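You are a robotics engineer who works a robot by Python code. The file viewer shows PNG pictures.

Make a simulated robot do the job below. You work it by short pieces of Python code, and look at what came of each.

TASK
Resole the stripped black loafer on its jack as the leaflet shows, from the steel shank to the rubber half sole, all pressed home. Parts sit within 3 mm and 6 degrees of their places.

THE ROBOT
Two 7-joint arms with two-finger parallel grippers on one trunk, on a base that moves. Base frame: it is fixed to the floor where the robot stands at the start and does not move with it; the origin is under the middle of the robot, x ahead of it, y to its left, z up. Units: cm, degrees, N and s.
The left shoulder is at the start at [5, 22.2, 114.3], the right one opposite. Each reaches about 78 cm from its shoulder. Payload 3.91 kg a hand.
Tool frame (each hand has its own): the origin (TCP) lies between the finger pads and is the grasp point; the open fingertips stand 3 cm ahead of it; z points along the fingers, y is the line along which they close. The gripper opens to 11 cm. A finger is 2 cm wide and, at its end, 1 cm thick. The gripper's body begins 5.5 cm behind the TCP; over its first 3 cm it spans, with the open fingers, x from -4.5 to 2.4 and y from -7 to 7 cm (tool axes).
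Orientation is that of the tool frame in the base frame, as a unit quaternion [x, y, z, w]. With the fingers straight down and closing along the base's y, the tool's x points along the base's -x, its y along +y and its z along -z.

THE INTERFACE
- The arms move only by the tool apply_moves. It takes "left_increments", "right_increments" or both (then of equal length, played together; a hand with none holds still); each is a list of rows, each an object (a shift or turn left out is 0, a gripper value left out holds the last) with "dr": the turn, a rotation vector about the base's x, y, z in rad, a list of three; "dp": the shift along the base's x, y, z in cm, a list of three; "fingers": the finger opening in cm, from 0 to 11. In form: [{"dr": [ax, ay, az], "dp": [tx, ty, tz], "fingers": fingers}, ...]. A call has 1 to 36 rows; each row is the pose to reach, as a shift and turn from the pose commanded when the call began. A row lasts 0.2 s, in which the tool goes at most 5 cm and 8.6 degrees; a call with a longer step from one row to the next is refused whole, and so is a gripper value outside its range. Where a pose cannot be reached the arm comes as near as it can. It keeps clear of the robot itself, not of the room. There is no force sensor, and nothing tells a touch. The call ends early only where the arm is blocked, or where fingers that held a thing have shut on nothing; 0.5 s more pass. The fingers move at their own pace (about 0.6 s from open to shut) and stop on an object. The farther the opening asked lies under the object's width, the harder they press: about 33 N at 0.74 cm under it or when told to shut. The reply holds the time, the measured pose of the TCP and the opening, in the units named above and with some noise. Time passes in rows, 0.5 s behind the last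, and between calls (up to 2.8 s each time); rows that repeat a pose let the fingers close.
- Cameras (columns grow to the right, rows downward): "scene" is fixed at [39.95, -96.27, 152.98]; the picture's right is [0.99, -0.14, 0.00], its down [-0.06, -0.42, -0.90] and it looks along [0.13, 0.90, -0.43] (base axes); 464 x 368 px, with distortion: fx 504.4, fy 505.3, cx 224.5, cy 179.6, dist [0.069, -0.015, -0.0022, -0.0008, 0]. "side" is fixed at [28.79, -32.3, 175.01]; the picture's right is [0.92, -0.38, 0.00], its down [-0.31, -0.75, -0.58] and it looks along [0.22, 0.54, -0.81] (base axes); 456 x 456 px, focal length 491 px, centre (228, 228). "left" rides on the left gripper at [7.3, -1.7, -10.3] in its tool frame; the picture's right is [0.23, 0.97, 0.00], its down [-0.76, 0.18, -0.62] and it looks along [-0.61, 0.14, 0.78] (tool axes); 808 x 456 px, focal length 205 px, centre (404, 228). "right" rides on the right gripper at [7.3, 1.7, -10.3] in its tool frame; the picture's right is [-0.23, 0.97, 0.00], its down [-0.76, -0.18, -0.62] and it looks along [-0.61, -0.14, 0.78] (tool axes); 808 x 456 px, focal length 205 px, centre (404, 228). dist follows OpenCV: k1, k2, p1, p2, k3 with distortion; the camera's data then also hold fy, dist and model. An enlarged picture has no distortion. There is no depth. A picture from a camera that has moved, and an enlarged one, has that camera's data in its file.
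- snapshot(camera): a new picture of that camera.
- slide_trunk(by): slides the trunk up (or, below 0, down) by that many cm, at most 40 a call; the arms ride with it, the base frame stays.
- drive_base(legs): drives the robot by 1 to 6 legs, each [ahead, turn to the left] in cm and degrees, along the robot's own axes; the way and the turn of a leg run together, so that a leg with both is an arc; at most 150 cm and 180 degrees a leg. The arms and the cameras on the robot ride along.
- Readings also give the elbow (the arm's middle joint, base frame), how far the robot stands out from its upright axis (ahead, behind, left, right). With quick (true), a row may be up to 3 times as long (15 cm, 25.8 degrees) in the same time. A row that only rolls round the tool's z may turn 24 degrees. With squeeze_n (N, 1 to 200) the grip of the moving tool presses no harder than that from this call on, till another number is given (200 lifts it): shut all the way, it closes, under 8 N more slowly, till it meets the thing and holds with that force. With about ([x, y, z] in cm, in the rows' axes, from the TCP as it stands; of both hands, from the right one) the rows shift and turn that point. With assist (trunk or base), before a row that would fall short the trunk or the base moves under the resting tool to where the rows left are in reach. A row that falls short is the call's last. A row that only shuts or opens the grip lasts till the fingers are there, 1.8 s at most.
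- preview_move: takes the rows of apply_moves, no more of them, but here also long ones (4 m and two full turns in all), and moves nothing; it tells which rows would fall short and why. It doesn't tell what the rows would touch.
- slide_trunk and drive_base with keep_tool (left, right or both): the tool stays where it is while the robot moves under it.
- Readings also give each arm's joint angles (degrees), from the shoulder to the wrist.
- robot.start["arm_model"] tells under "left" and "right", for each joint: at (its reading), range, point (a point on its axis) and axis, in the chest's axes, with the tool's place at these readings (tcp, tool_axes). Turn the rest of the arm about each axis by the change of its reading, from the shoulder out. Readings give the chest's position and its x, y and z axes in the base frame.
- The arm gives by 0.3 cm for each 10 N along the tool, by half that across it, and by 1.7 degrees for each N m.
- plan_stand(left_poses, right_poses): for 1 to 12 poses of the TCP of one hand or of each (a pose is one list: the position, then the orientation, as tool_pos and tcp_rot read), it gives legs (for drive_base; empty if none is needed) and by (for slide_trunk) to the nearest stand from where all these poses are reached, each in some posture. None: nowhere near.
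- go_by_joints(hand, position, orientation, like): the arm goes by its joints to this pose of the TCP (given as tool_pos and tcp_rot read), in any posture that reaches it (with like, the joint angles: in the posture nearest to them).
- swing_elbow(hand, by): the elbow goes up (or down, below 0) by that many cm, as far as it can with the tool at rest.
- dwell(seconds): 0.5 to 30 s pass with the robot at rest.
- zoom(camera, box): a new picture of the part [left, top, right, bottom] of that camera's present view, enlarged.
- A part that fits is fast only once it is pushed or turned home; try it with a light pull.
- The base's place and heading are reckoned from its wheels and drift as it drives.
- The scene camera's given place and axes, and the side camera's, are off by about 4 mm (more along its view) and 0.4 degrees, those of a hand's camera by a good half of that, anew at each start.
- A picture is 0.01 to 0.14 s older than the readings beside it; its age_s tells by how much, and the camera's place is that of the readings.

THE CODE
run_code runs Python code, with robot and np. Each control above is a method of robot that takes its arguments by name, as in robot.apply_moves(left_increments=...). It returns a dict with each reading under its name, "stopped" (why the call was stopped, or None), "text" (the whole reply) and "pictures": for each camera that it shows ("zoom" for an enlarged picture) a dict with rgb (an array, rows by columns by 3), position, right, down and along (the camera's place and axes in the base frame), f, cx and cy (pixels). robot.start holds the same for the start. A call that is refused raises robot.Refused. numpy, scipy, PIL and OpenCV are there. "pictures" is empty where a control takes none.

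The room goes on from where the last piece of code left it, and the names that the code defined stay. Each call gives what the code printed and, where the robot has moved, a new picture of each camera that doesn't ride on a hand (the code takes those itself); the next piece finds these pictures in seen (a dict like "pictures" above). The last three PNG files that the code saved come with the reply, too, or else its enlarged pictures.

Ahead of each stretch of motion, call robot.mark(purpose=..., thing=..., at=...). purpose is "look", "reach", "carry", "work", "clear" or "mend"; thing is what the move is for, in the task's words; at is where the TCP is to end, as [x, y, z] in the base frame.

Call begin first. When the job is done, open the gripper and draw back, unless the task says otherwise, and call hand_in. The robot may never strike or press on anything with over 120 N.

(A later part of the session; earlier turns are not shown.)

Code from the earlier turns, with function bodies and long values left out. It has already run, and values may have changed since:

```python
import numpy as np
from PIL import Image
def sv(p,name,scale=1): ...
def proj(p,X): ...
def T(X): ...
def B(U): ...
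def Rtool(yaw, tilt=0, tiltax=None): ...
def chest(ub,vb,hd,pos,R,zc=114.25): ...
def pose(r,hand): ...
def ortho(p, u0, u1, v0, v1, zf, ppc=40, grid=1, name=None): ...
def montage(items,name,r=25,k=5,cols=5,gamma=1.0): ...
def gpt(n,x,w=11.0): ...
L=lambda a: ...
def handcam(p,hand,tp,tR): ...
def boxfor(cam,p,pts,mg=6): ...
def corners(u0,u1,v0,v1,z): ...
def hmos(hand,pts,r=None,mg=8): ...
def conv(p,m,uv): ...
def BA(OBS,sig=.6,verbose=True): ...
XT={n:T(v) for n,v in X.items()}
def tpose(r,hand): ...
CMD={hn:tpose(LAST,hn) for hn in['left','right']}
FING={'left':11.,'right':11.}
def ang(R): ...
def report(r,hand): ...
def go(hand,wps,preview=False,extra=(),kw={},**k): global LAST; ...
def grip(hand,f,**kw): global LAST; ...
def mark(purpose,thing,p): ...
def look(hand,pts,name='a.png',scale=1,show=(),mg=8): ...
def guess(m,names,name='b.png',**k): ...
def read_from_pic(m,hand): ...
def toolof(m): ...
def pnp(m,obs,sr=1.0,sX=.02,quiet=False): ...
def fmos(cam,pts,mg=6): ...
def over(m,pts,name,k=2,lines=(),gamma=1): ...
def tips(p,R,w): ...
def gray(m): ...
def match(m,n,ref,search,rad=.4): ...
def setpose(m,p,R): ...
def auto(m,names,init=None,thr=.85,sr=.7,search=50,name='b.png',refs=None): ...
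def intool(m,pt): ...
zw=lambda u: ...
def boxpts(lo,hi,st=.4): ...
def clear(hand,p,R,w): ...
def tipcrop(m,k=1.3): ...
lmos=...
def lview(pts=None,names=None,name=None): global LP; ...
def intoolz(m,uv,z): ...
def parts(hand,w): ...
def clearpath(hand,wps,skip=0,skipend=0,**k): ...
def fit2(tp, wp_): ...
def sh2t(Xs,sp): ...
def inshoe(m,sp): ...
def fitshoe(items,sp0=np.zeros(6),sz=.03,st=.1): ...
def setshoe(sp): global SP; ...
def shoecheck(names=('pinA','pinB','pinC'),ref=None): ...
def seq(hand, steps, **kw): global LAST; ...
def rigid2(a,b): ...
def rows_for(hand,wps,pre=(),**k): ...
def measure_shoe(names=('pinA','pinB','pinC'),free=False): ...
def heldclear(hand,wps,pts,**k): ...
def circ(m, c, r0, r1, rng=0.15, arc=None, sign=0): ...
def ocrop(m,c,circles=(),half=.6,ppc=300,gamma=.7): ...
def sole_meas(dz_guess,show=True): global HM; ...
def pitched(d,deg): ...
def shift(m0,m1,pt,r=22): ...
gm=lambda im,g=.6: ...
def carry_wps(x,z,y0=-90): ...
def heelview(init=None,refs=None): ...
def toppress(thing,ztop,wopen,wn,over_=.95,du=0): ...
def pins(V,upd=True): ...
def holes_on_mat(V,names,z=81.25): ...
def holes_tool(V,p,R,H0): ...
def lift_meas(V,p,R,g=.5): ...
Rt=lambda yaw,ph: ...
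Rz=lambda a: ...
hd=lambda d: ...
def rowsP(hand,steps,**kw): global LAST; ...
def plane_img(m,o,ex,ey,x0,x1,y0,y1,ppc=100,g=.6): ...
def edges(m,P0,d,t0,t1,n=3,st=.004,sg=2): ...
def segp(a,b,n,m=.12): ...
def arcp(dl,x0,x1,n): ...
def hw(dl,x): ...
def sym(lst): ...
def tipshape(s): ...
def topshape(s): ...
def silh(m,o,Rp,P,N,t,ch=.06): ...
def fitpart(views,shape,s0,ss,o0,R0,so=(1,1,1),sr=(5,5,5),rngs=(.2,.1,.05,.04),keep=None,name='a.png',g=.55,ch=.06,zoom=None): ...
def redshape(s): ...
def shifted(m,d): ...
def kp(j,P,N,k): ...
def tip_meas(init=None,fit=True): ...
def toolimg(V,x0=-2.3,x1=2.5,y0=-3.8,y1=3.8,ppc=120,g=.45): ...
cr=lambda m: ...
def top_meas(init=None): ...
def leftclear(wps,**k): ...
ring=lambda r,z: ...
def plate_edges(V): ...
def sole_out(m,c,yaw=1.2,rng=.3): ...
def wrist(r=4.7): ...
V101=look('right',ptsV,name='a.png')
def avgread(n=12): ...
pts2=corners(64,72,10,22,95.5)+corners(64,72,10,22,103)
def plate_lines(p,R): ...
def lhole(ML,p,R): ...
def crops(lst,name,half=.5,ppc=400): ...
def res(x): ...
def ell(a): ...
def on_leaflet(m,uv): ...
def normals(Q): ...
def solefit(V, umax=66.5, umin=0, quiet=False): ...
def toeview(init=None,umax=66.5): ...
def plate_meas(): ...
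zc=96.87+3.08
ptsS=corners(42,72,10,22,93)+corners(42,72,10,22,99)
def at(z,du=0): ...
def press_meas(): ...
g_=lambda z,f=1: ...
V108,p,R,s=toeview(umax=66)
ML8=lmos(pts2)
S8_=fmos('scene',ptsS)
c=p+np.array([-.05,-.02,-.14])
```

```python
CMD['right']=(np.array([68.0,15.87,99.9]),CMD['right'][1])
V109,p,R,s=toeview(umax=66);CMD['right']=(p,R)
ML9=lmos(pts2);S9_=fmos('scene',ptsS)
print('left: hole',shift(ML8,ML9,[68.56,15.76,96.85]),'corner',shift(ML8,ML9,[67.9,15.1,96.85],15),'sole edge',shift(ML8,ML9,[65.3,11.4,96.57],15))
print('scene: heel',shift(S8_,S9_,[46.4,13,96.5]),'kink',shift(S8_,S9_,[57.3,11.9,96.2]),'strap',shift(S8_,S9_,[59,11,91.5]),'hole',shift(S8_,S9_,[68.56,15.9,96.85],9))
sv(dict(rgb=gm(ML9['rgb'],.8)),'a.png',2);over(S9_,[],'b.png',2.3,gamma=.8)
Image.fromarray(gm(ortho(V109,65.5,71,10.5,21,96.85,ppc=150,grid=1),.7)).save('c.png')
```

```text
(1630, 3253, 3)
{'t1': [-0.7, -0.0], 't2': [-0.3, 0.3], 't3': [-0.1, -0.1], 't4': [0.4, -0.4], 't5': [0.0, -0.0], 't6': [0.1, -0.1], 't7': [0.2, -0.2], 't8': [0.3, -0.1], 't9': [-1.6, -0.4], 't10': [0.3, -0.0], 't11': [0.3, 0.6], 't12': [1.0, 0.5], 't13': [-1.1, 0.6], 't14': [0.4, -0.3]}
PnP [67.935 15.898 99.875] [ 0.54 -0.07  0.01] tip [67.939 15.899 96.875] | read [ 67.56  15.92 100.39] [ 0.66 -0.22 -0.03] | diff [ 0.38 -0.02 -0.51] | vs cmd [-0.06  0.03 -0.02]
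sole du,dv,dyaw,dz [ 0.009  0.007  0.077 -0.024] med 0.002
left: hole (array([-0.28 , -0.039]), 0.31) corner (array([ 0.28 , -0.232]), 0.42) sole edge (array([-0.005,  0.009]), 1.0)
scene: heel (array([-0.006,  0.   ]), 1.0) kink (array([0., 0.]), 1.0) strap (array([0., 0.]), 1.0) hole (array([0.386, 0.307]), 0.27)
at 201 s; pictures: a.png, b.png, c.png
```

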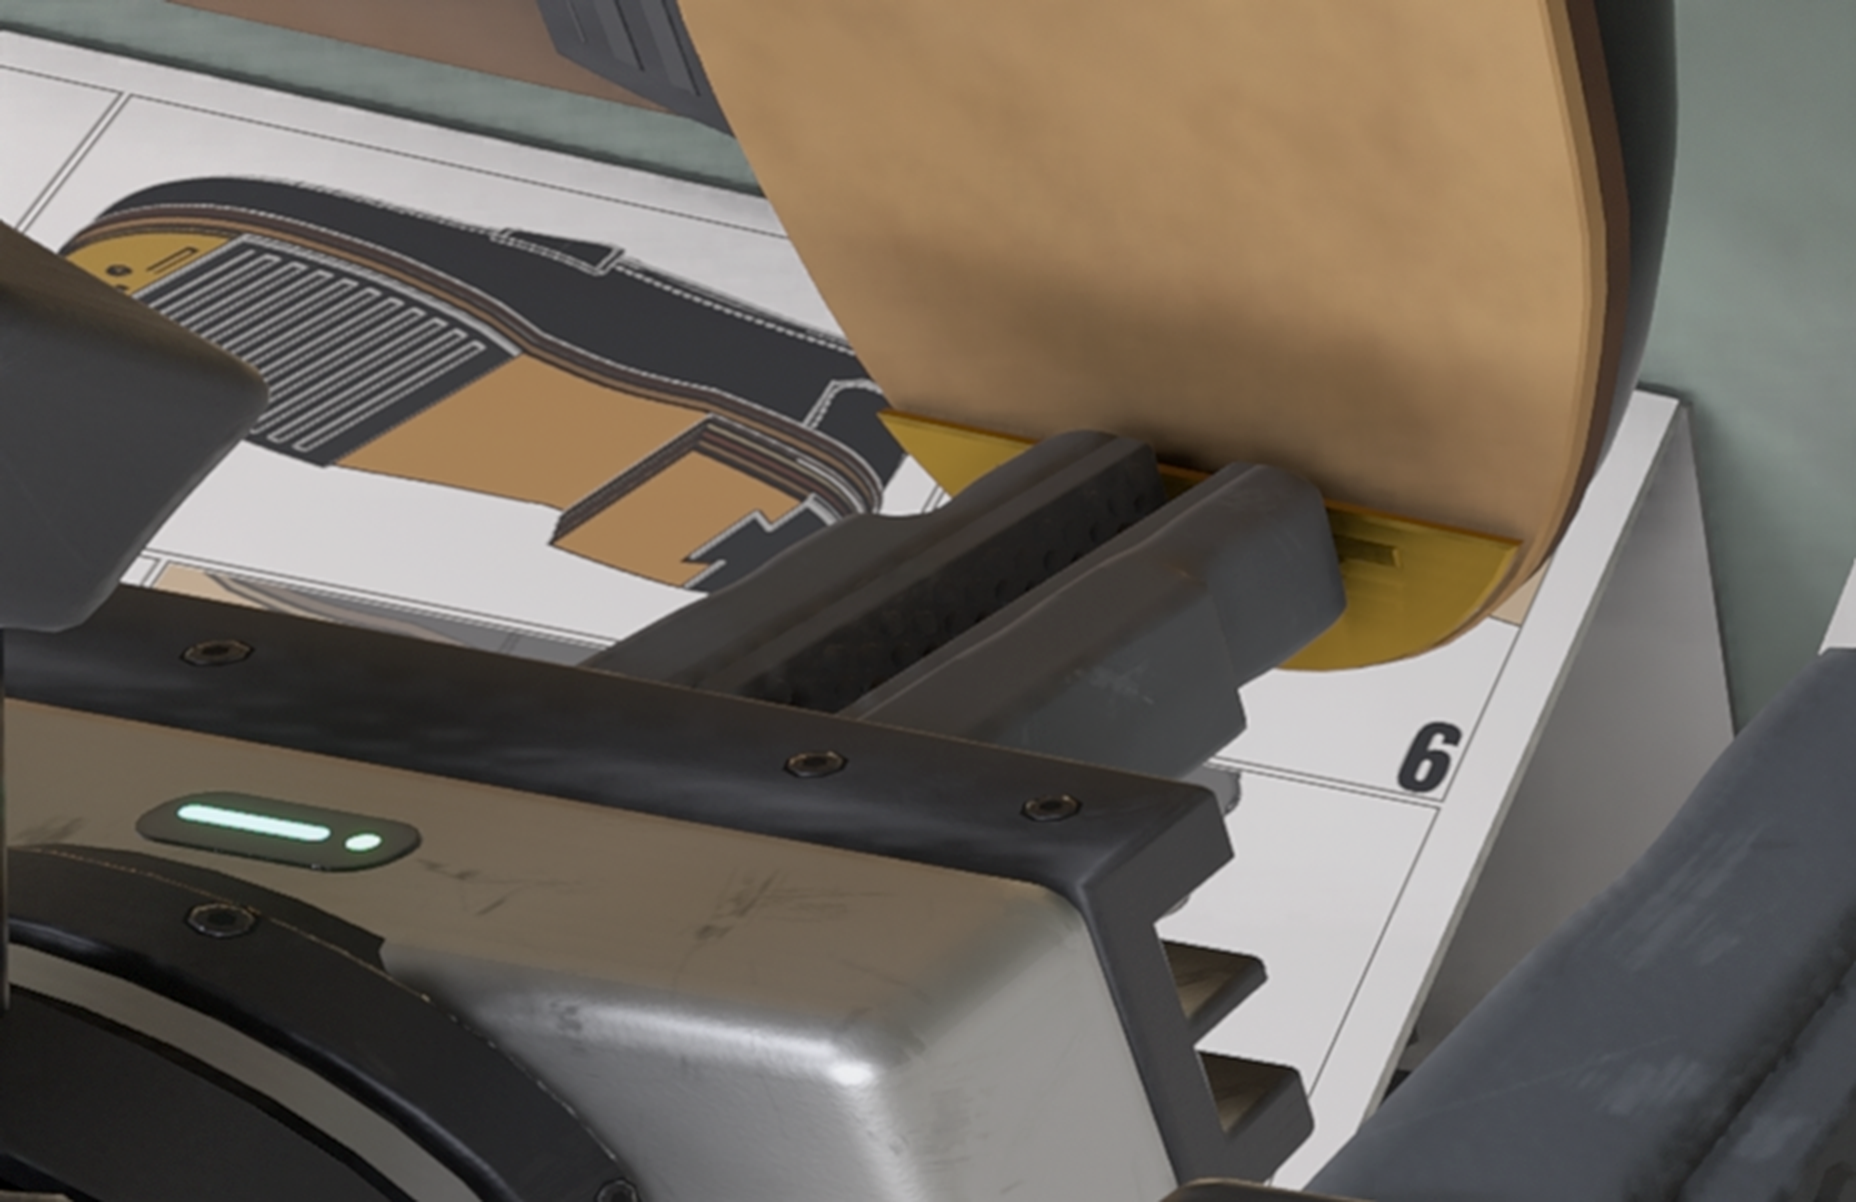

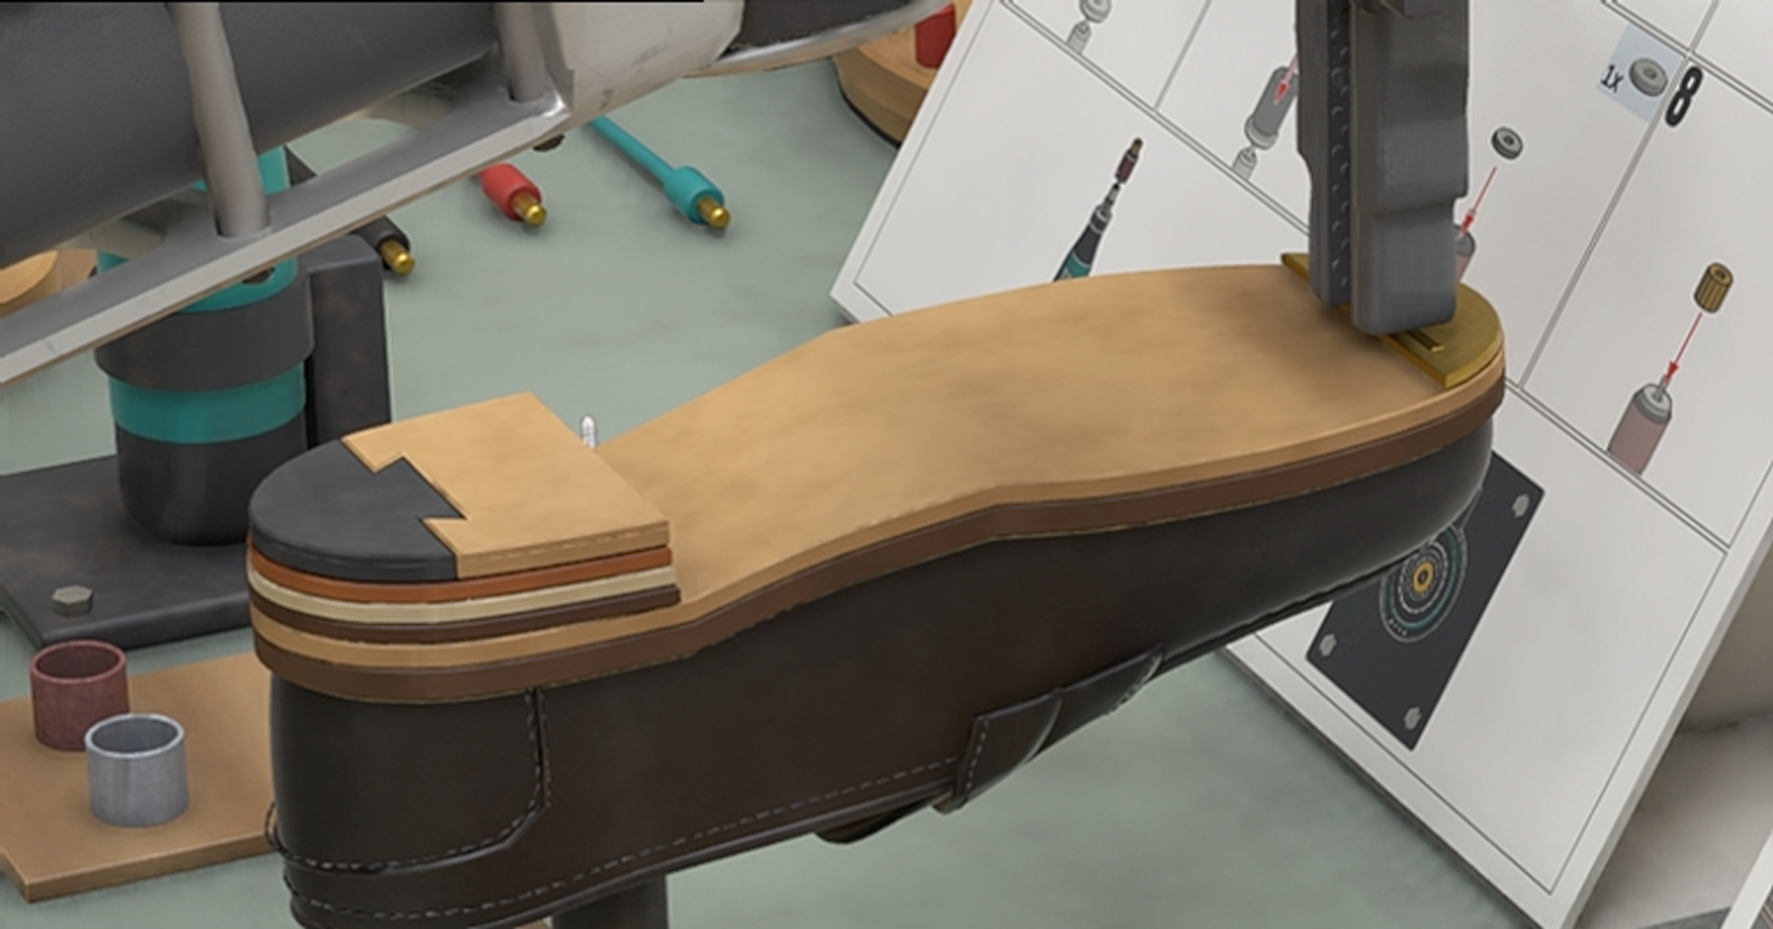

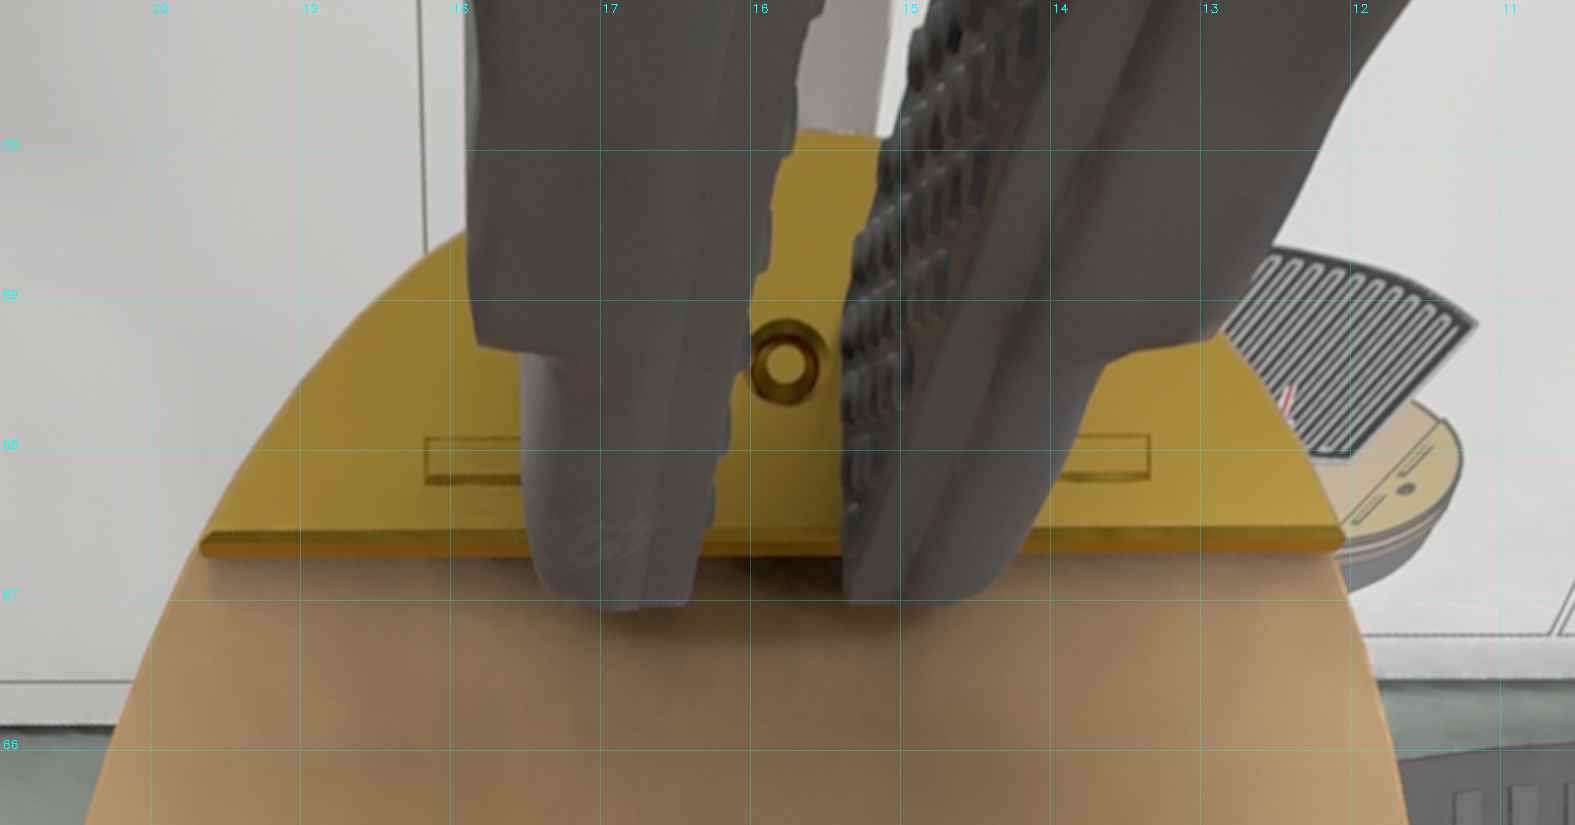

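```python
ptsU=corners(61,78,-7,7,79.6)+corners(61,78,-7,7,83)
SU=fmos('scene',ptsU);SDU=fmos('side',ptsU);MLU=lmos(ptsU)
ims=[gm(ortho(m,62,76,-6,6,81.1,ppc=80,grid=1),.6) for m in (V101,SDU)]
Image.fromarray(np.hstack(ims)).save('a.png')
sv(dict(rgb=gm(SU['rgb'],.6)),'b.png',3)
print(T(V101['C']),T(SDU['C']),T(SU['C']))
```

```text
[ 60.12557886  17.56463282 113.63147183] [ 17.07114859 -39.9141182  174.83803957] [   7.51458511 -104.42061391  152.87002362]
at 201 s; pictures: a.png, b.png
```

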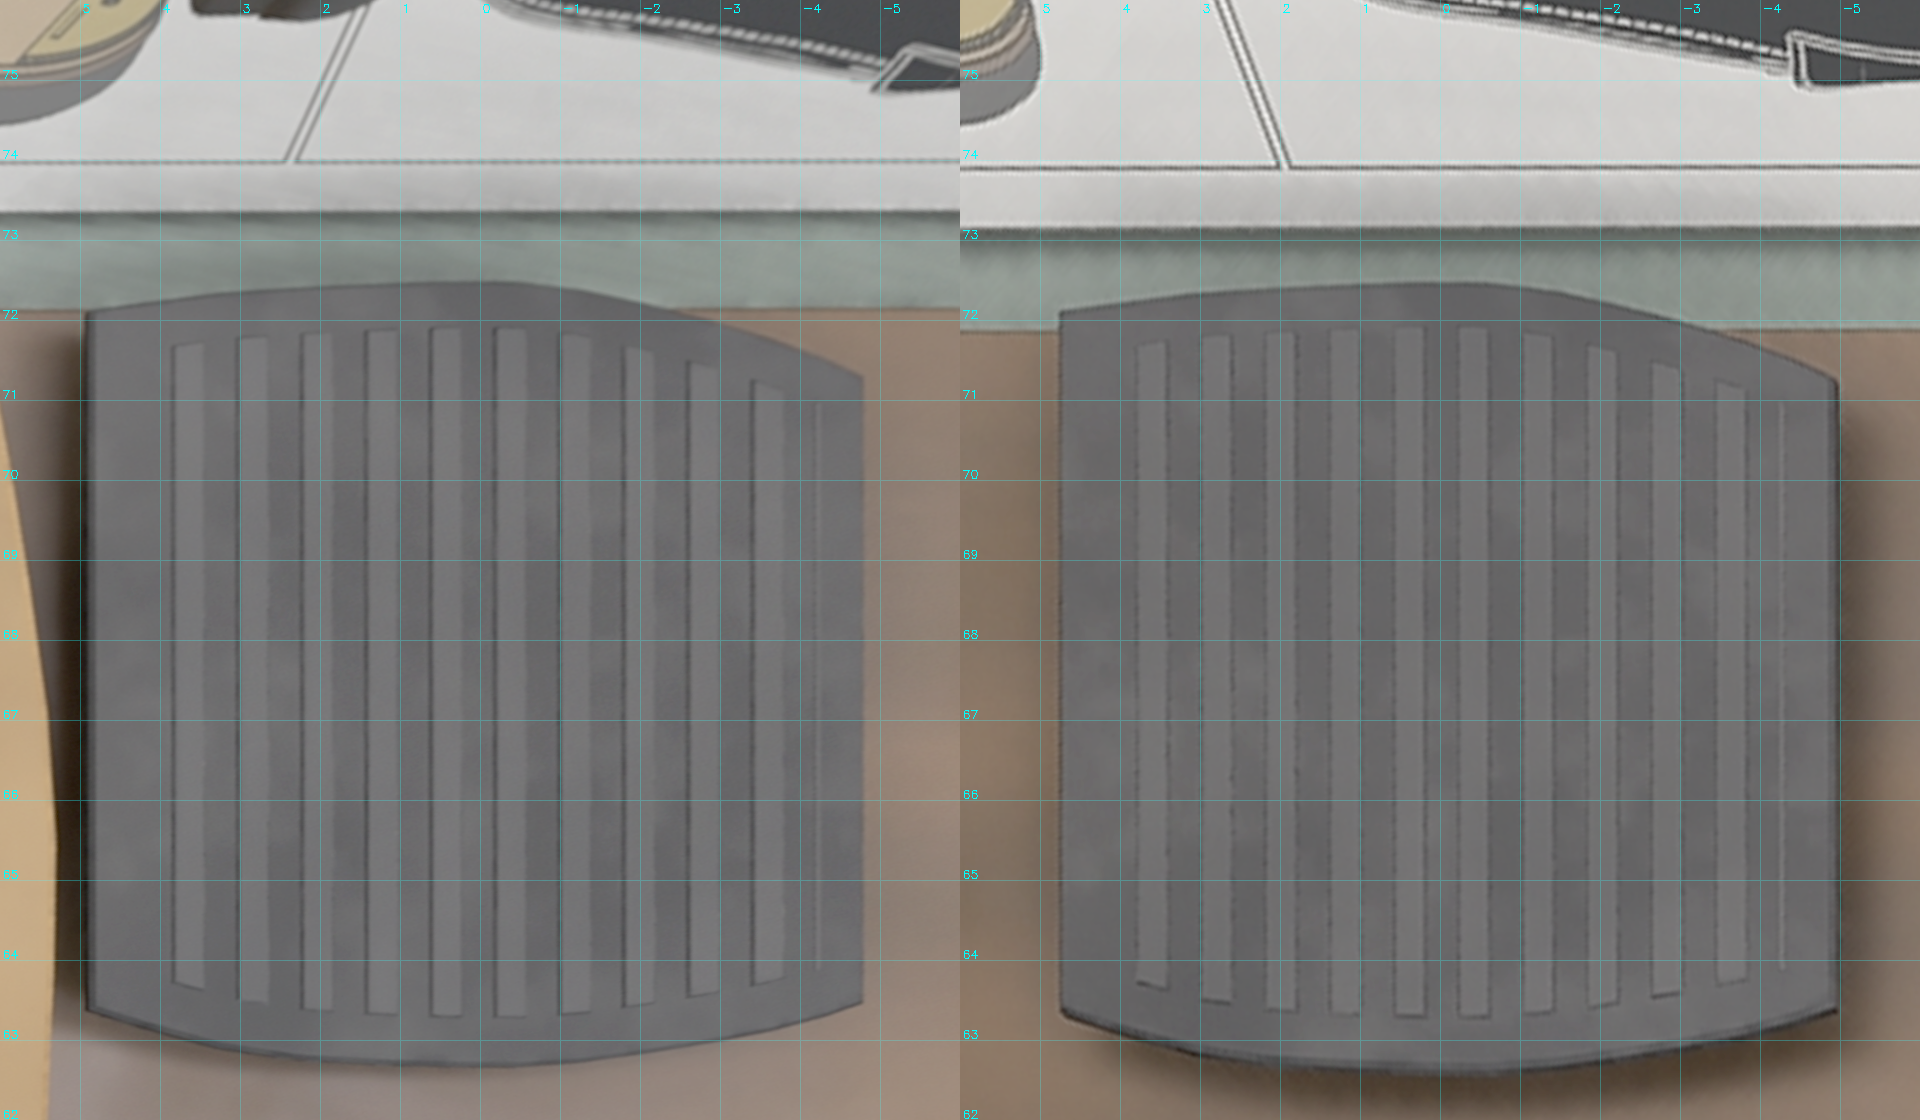

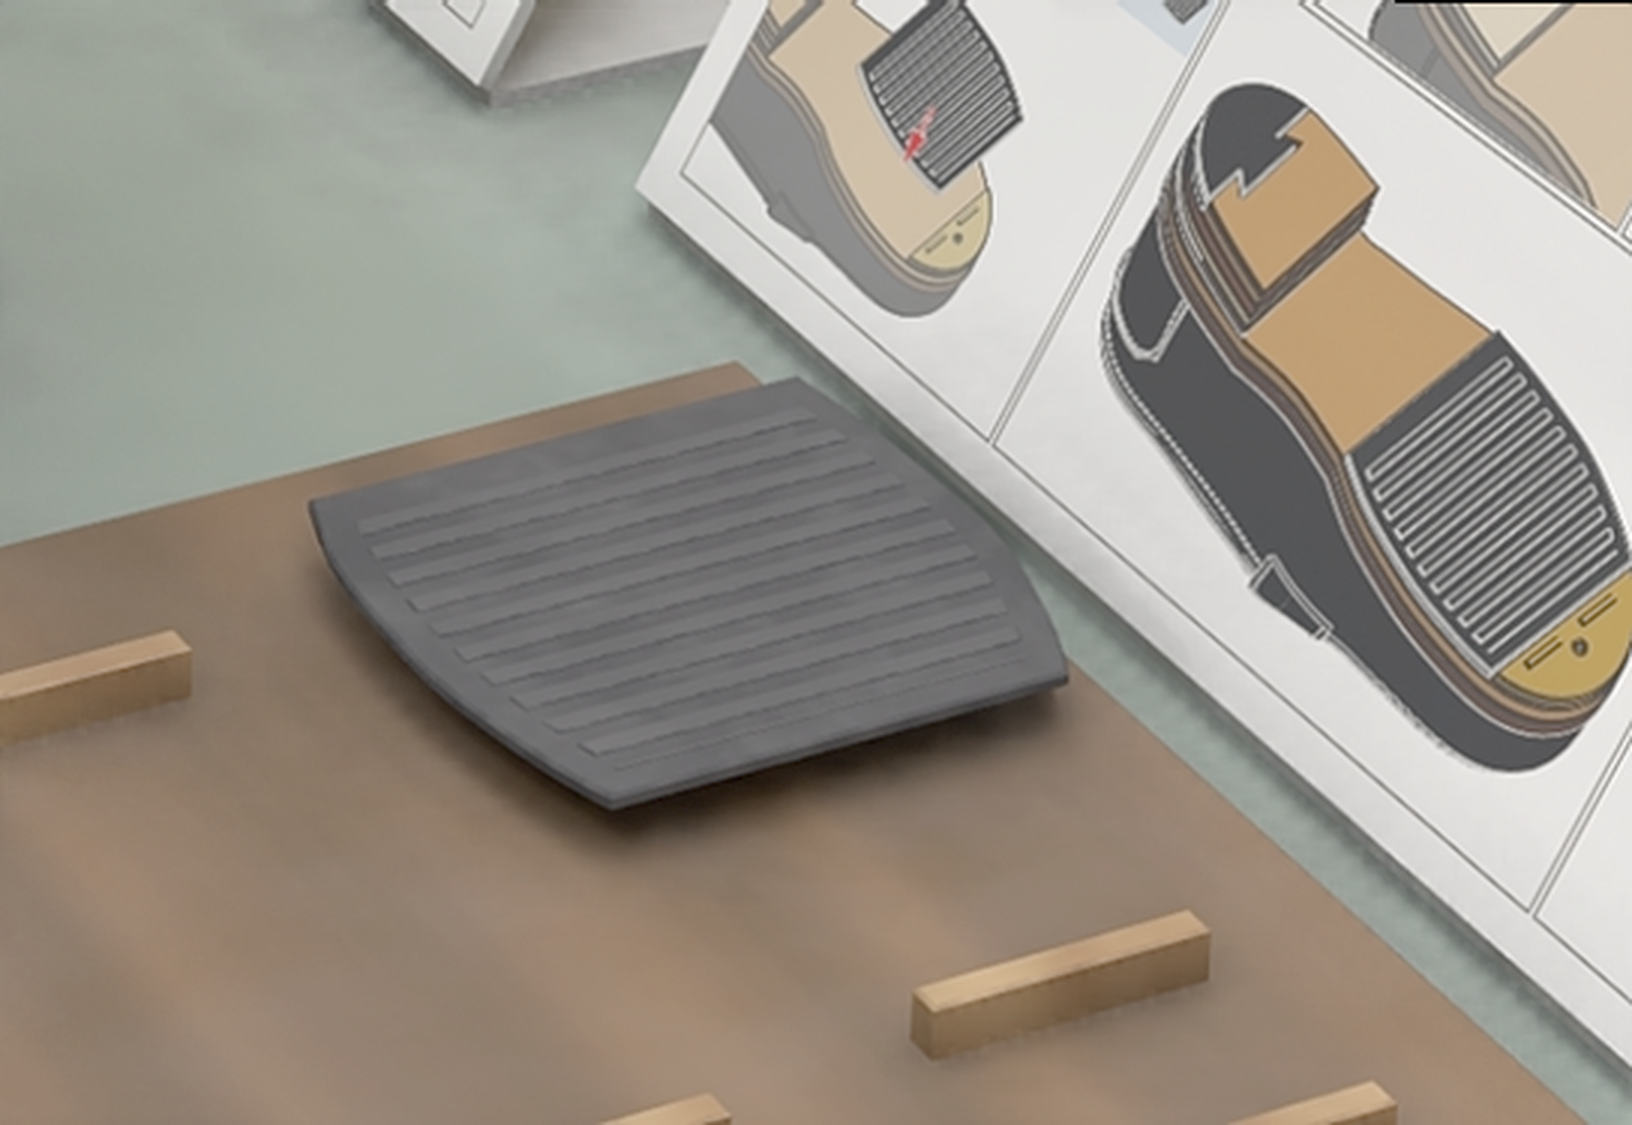

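```python
FING['right']=.8
wpsU=[(np.array([67.6,11,102.0]),Rtool(-28),6),(np.array([67.2,-.6,96.5]),Rtool(-80),10.5),(np.array([67.45,-.35,87.2]),Rtool(-90),10.5)]
out=clearpath('right',wpsU,pre=(.5,1.2))
print(clear('right',np.array([67.57,-.3,83.8]),Rtool(-90),10.5))
r=go('right',wpsU,preview=True,pre=(.5,1.2))
if 'every row' in r['text'] and min(out.values())>1.4:
    mark('reach','rubber half sole',np.array([67.57,-.3,83.8]))
    go('right',wpsU,pre=(.5,1.2),kw=dict(squeeze_n=200))
    ptsV2=corners(60,76,-8,8,80)+corners(52,70,-14,6,80.8)+corners(74,78,-6,6,85)
    V110=look('right',ptsV2,name=None)
    sv(dict(rgb=gm(V110['rgb'],.6)),'a.png',1990/max(V110['rgb'].shape))
```

```text
{'body': 8.47, 'blk': 9.48, 'cam': 3.16, 'carr': 7.76, 'wrist': 8.7} fingers [ 0.4  1.1  1.1  1.3  1.5  1.7  1.8  1.4  1.4  3.   4.9  6.9  8.9 10.8 11.3 10.8 10.5 10.4]
{'body': np.float64(8.95), 'blk': np.float64(13.54), 'cam': np.float64(2.3), 'carr': np.float64(10.05), 'wrist': np.float64(7.11), 'fing': np.float64(10.37)}
18 every row is in reach
t 204.6 read [67.18 -0.33 87.44] [-89.95   0.35  -0.11] cmd [67.45 -0.35 87.2 ] [-90.   0.  -0.] w 10.56 q [  87.   20. -102.   66.  -87.   78.  -43.] elbow [ 46. -20. 113.] chest 114.43  
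(1749, 2470, 3)
at 205 s; pictures: scene, side, a.png
```

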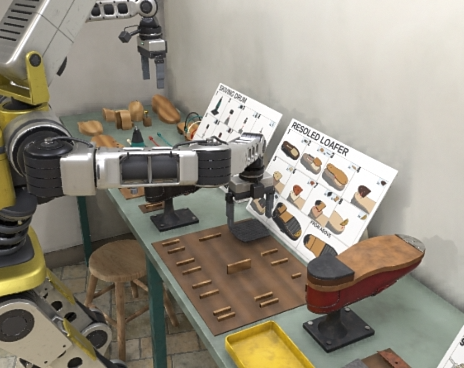

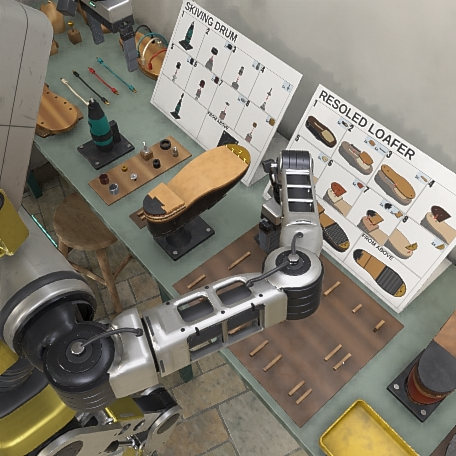

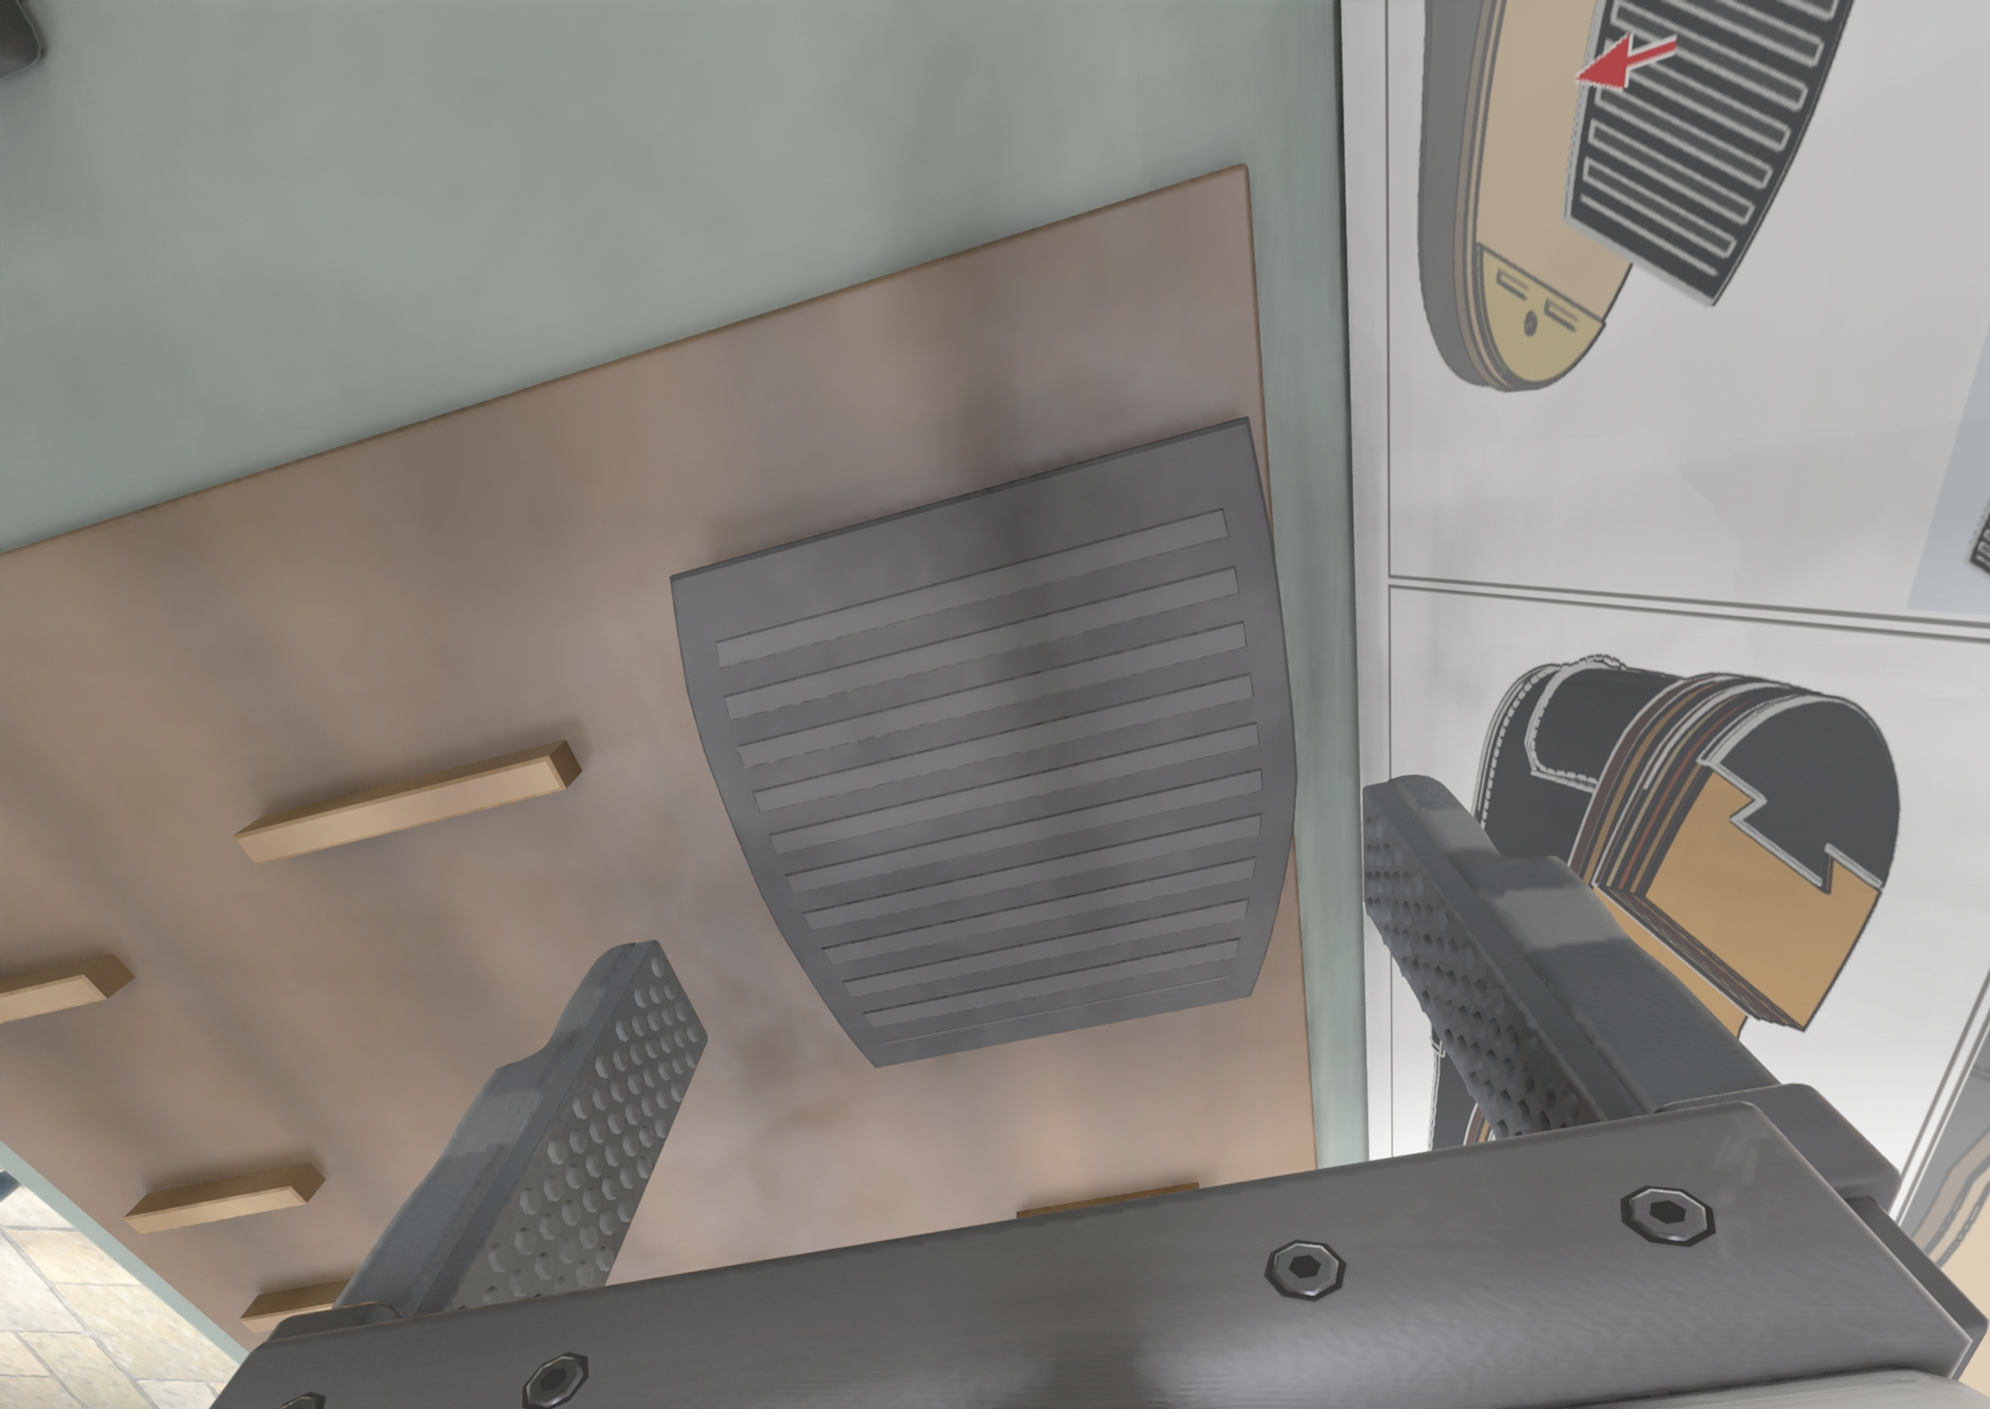

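```python
for n,(u_,v_) in dict(h1=(63.68,3.63),h2=(63.3,.43),h3=(63.72,-3.6),h4=(71.68,3.63),h5=(71.9,.43),h6=(71.2,-3.6),h7=(63.38,2.03),h8=(71.83,2.03),h9=(63.42,-1.98),h10=(71.63,-1.98)).items():
    XT[n]=np.array([u_,v_,81.1]);V101['obs'][n]=proj(V101,B(XT[n]))
nmH=['h%d'%i for i in range(1,11)]
pr,Rr=read_from_pic(V110,'right')
p,R=auto(V110,nmH+['t3','t4'],refs=[V101],search=22,sr=.15,name='b.png',thr=.6,init=(pr+[.33,-.15,-.48],Rr))
Image.fromarray(gm(ortho(V110,62,75,-6,6,81.1,ppc=130,grid=1),.5)).save('a.png')
ptsU2=corners(60,78,-7,12,79.6)+corners(60,78,-7,12,98)
SU1=fmos('scene',ptsU2);over(SU1,tips(p,R,10.56),'c.png',2.2,gamma=.65)
```

```text
{'h1': [-1.2, -0.4], 'h2': [-0.5, 0.0], 'h3': [1.3, 0.2], 'h4': [0.2, -0.1], 'h5': [-0.2, 0.1], 'h6': [-0.7, 0.8], 'h7': [-0.0, -0.6], 'h8': [-0.3, -0.2], 'h9': [0.9, -0.0], 'h10': [-1.3, 0.7], 't3': [2.1, -0.2], 't4': [1.3, -0.1]}
PnP [67.436 -0.469 87.063] [-90.2    0.26  -0.11] tip [67.422 -0.475 84.063] | read [67.05 -0.19 87.58] [-90.07   0.19  -0.12] | diff [ 0.38 -0.28 -0.52] | vs cmd [-0.01 -0.12 -0.14]
at 205 s; pictures: b.png, a.png, c.png
```

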